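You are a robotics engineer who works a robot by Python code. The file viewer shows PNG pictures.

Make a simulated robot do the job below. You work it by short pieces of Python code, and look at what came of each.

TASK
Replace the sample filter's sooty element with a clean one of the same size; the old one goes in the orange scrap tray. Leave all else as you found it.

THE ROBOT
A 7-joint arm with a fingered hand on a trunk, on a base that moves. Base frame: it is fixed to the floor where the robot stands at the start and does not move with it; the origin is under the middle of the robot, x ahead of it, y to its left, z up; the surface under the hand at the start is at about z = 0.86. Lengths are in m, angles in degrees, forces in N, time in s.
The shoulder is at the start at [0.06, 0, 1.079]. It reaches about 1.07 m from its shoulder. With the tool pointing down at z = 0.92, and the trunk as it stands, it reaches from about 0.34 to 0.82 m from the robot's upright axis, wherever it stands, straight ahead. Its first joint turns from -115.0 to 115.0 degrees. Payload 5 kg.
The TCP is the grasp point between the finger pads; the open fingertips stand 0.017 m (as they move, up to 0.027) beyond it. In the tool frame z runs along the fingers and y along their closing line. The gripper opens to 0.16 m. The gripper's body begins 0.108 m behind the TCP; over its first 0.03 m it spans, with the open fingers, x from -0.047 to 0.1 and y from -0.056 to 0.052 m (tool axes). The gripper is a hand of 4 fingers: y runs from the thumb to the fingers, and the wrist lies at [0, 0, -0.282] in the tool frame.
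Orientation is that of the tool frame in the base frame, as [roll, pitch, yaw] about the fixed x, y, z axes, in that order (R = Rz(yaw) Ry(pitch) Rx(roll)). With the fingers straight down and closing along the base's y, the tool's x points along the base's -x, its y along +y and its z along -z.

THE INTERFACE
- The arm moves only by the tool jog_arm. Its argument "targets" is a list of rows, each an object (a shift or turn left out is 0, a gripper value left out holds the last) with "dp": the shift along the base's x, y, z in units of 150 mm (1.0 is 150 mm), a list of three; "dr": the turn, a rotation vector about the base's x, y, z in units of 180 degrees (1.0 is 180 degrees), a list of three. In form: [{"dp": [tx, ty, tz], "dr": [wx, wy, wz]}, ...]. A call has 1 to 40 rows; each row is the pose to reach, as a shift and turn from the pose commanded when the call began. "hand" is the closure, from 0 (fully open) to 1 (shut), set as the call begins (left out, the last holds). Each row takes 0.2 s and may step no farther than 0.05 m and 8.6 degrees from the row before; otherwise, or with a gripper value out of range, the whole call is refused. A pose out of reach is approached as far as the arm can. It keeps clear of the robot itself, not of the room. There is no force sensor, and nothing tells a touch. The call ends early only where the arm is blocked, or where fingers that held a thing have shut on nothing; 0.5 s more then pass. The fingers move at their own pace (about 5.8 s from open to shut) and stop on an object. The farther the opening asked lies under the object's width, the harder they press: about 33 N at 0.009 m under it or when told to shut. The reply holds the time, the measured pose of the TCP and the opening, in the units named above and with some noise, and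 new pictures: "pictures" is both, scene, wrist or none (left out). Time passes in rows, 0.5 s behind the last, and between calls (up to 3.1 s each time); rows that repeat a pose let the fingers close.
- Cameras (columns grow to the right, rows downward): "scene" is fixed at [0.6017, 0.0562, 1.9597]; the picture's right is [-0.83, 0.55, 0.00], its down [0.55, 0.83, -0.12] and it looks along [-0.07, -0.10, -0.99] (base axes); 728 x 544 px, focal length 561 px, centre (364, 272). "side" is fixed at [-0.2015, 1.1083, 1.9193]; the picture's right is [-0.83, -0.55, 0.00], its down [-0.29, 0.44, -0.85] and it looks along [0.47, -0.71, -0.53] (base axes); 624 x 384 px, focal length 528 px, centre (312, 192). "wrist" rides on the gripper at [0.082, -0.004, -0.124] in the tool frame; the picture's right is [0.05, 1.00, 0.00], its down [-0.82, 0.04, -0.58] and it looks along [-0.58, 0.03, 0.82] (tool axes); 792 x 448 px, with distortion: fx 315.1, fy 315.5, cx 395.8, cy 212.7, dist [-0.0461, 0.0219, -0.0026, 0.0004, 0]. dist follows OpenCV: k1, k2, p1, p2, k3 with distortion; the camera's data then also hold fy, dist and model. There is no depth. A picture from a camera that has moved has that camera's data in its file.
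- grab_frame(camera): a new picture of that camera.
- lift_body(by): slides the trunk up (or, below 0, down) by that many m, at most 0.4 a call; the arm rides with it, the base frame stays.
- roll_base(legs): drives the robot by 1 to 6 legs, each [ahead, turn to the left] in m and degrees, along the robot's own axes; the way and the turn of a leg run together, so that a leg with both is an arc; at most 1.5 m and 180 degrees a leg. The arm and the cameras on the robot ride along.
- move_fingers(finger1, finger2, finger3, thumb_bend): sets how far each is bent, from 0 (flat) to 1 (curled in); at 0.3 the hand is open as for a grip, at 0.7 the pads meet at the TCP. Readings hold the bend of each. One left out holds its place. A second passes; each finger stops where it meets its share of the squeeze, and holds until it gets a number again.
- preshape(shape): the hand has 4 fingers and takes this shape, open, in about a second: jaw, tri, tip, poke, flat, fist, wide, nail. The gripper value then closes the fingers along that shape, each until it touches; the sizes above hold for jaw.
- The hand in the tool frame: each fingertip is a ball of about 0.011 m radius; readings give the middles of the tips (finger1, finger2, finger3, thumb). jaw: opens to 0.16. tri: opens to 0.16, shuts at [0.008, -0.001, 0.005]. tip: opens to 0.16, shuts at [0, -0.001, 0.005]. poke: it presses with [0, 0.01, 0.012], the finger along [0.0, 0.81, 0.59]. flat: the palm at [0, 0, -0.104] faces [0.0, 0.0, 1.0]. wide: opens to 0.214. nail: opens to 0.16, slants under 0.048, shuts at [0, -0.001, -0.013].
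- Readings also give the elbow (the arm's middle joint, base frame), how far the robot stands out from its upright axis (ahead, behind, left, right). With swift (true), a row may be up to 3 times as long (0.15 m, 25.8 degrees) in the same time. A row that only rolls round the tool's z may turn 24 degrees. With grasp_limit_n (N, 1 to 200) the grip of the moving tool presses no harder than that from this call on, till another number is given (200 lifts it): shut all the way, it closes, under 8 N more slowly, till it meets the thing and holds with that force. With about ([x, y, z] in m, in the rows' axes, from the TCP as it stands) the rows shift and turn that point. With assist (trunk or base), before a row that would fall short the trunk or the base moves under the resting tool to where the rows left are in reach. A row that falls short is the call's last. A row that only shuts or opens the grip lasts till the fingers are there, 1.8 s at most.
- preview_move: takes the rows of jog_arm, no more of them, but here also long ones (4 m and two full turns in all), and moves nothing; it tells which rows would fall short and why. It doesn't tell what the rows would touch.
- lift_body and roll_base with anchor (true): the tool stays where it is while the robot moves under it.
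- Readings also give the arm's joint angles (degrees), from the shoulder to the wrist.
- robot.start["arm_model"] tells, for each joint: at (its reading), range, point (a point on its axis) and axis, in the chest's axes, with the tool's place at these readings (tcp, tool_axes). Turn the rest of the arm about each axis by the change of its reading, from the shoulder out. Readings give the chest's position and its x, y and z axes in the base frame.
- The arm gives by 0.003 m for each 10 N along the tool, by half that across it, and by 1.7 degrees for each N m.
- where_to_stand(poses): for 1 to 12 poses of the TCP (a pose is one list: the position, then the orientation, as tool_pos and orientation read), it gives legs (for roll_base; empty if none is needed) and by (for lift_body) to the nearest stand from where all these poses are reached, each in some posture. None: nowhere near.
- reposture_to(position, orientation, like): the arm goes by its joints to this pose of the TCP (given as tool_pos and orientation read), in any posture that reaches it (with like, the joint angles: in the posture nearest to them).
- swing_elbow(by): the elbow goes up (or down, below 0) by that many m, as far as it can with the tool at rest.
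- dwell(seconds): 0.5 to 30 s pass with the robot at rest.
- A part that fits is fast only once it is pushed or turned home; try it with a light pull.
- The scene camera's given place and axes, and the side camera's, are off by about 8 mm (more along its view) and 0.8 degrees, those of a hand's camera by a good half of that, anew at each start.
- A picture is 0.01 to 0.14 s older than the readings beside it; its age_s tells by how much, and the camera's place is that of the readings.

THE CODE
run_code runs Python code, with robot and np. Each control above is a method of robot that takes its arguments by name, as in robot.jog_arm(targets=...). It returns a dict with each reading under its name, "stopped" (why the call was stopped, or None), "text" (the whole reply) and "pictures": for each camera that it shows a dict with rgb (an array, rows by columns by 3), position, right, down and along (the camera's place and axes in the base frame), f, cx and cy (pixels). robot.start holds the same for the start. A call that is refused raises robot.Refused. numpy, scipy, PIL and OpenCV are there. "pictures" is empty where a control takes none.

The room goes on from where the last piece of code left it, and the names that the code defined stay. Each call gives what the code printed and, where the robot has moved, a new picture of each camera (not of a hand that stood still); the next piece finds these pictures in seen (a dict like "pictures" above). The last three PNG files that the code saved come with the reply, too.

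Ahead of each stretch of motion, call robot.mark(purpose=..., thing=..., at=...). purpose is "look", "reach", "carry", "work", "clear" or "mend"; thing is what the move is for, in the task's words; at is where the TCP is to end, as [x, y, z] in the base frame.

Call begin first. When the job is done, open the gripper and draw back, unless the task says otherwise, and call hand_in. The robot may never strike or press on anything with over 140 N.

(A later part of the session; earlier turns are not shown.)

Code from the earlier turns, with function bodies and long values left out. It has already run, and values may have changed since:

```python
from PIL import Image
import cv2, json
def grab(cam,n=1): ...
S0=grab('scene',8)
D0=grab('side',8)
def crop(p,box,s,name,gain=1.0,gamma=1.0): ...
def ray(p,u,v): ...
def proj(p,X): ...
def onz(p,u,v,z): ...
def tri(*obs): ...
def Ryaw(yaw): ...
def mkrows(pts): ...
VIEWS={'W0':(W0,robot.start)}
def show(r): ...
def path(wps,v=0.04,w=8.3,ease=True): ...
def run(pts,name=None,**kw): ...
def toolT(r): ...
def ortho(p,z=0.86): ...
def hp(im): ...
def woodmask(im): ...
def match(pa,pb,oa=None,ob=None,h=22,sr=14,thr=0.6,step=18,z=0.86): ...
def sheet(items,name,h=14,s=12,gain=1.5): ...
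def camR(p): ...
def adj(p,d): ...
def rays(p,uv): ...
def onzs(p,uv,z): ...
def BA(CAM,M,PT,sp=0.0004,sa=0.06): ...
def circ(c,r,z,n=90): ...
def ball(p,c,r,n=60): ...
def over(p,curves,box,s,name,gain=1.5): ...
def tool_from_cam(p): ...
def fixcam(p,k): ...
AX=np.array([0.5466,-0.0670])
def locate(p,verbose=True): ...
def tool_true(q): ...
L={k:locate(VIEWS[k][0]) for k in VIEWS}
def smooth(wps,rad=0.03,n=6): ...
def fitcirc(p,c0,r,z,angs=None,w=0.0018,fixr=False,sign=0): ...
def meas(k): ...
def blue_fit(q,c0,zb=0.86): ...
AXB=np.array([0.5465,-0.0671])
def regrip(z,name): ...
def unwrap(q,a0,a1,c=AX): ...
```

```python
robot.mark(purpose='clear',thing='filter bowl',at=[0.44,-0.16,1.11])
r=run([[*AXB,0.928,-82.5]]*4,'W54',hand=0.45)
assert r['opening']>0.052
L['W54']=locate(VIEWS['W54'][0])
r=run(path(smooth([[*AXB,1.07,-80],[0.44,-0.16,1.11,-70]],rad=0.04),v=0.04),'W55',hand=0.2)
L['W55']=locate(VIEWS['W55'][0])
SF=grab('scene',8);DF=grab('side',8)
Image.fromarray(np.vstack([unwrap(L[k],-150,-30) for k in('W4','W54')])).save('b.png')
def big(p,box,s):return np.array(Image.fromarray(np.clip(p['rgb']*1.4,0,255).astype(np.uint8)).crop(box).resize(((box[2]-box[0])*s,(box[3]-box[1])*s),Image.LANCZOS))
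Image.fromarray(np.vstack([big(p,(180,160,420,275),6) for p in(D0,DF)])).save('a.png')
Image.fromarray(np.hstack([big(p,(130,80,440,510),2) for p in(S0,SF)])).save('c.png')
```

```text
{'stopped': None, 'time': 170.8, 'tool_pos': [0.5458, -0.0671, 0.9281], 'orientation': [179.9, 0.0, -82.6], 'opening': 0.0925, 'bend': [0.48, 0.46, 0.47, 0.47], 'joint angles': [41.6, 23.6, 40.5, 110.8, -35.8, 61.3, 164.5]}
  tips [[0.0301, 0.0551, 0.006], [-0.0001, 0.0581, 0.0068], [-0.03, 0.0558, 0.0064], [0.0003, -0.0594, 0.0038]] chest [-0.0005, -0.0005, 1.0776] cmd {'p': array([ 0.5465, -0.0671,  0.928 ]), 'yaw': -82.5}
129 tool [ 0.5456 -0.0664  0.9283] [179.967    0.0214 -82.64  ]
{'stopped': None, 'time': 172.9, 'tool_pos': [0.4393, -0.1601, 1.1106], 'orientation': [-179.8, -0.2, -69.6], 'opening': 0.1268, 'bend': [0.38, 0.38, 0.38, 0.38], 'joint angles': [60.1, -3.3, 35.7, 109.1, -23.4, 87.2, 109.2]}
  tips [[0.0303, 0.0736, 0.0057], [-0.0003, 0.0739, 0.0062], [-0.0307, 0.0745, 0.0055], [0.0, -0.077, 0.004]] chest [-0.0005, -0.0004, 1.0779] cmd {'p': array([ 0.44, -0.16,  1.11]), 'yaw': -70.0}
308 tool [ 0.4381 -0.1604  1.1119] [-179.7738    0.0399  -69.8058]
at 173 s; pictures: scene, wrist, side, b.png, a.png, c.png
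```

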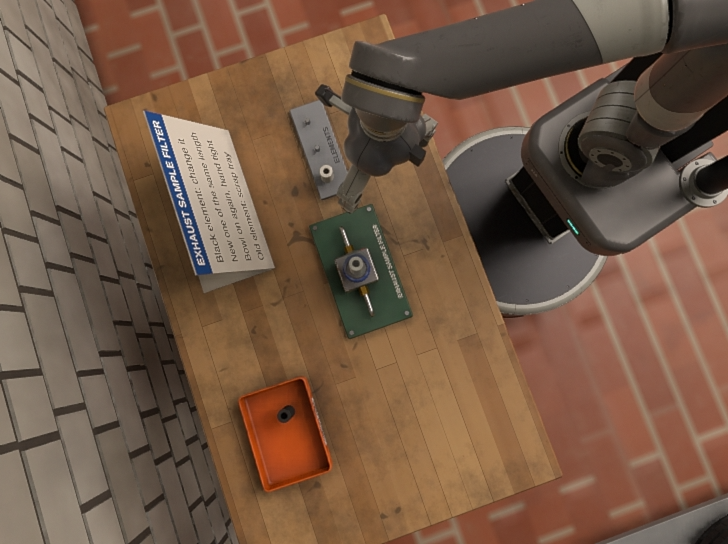

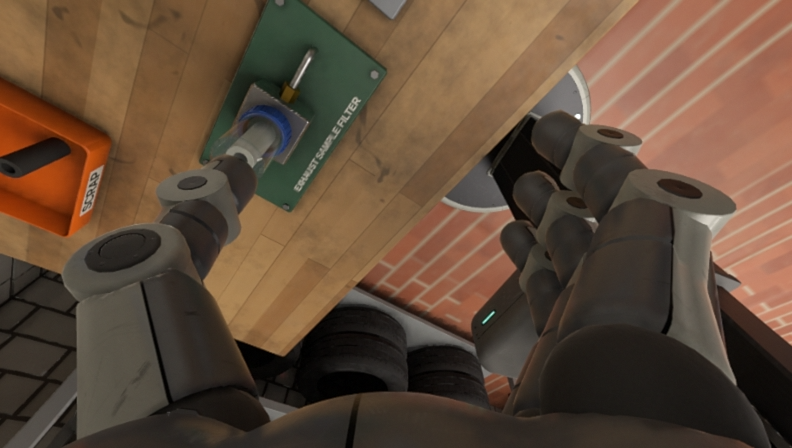

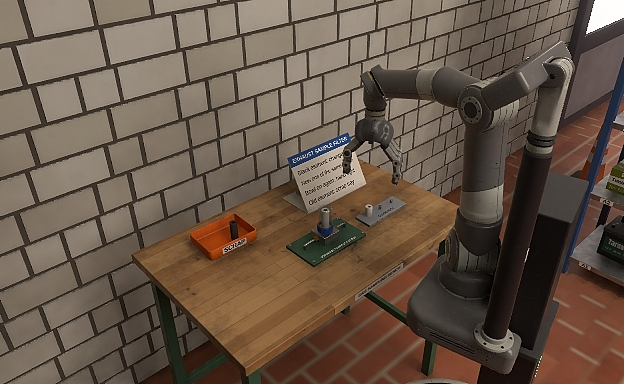

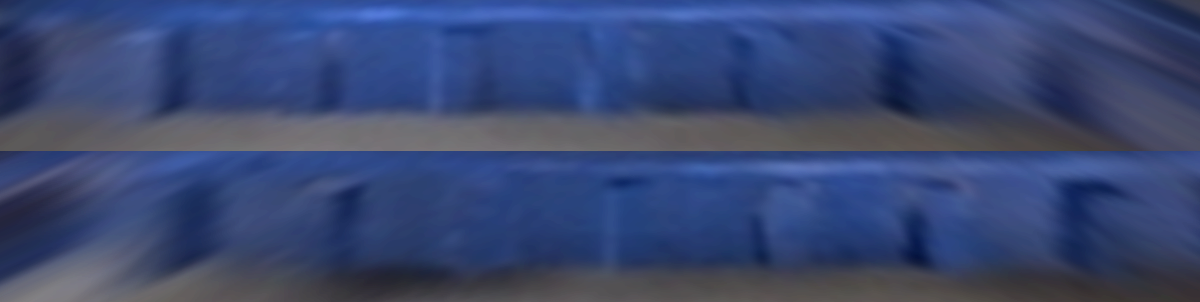

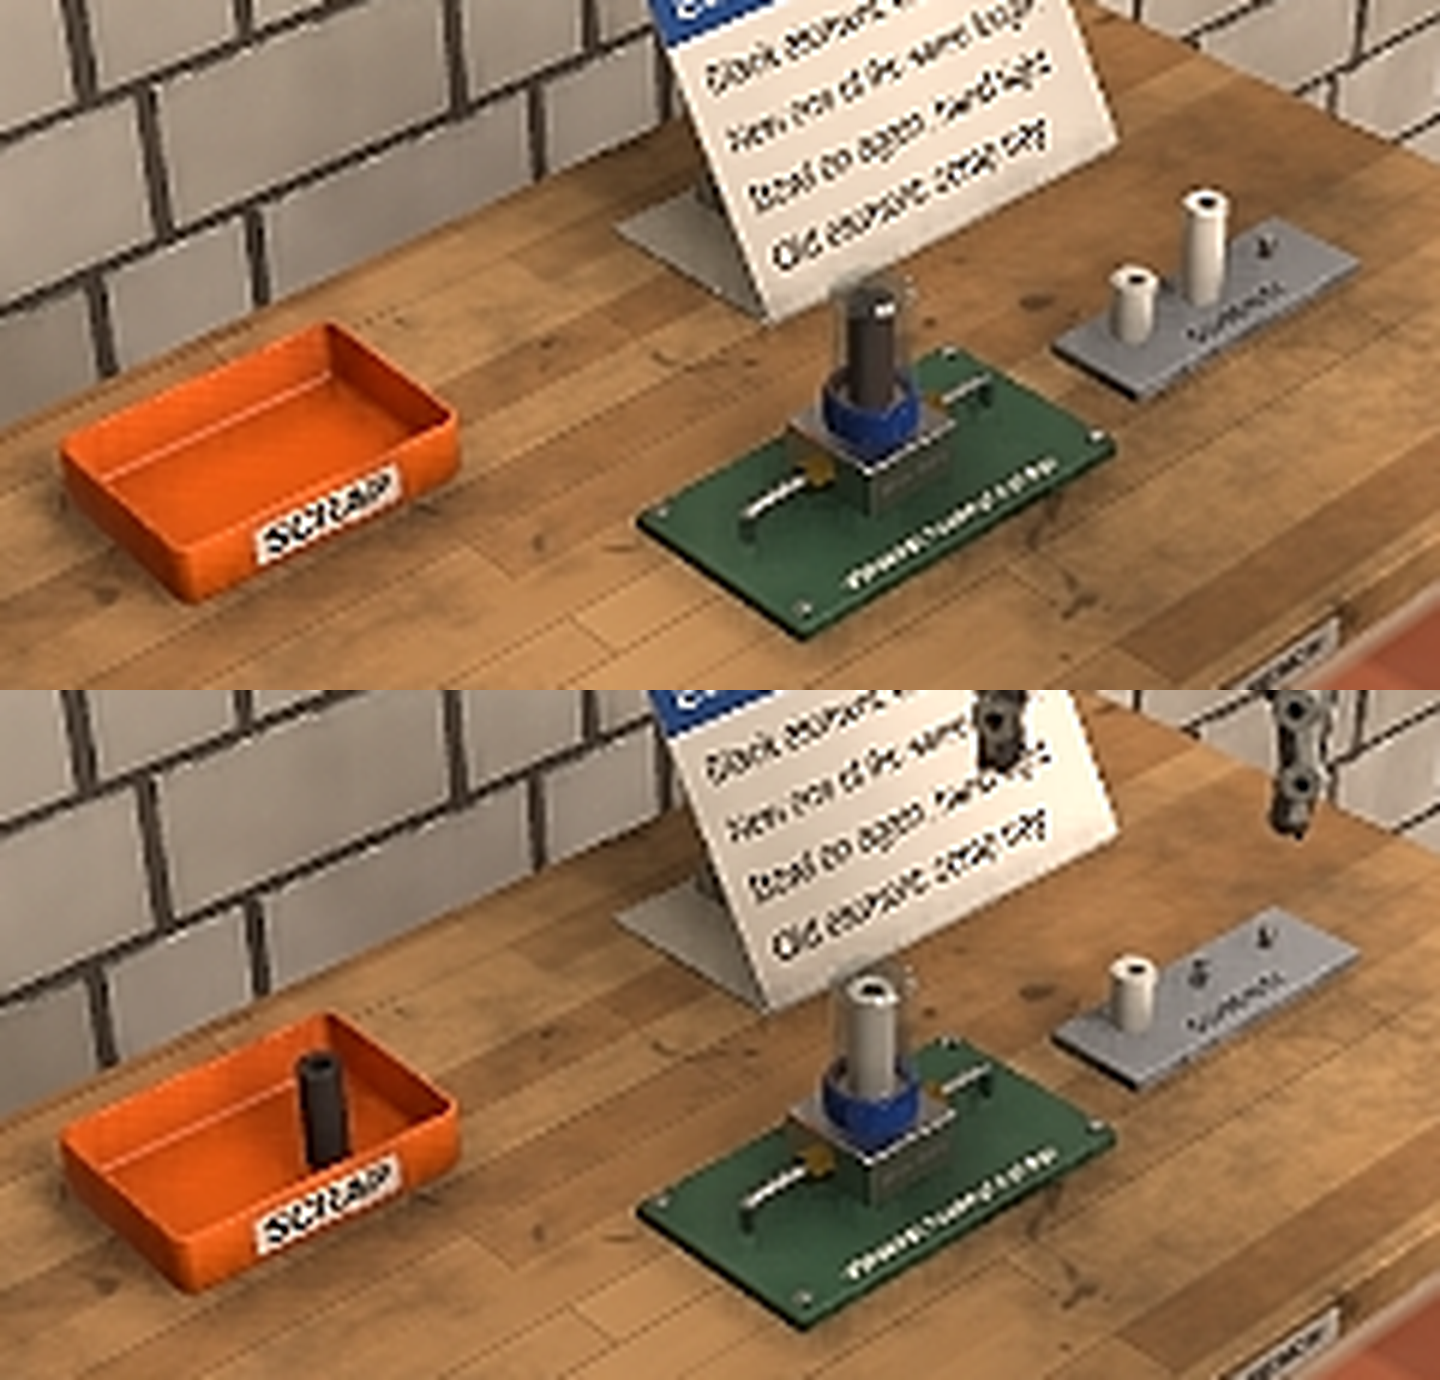

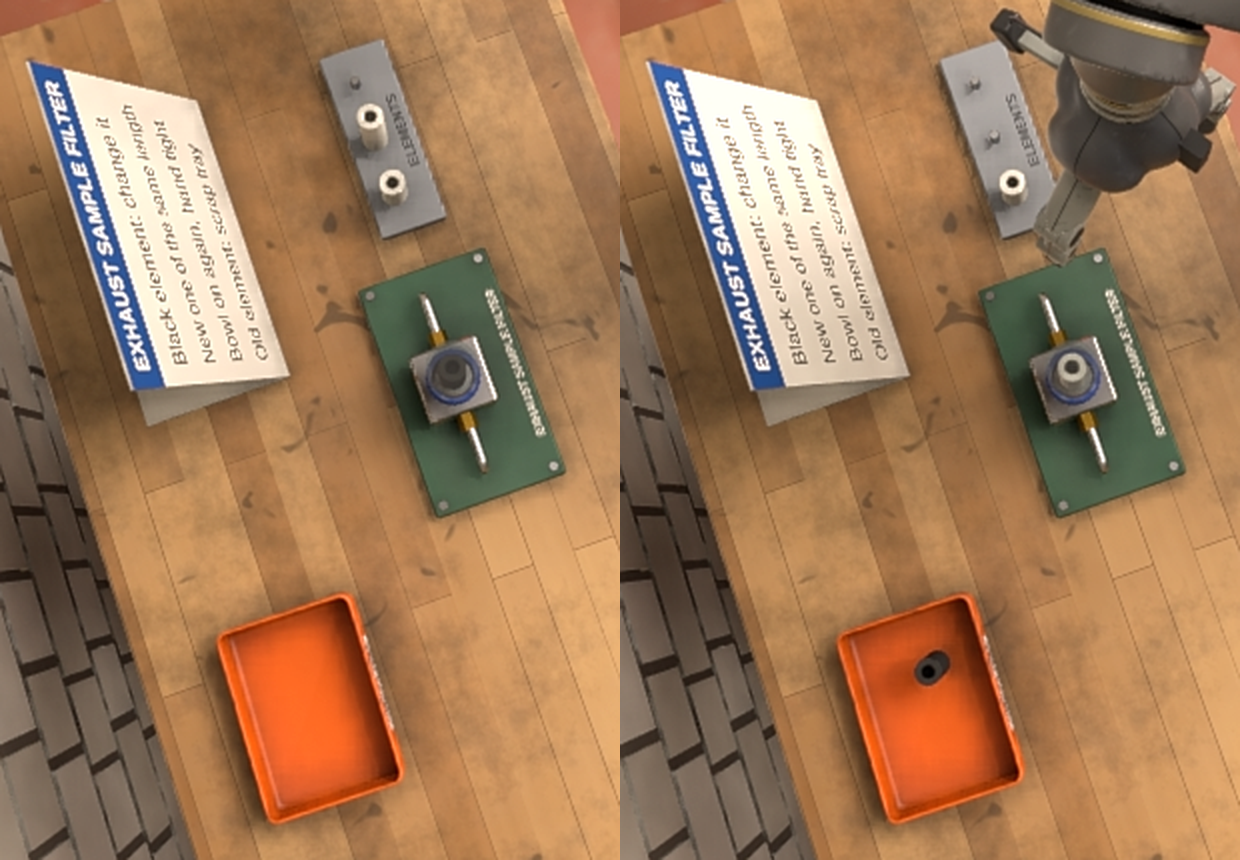

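Request:
hand_in()

```text
Handed in.
```

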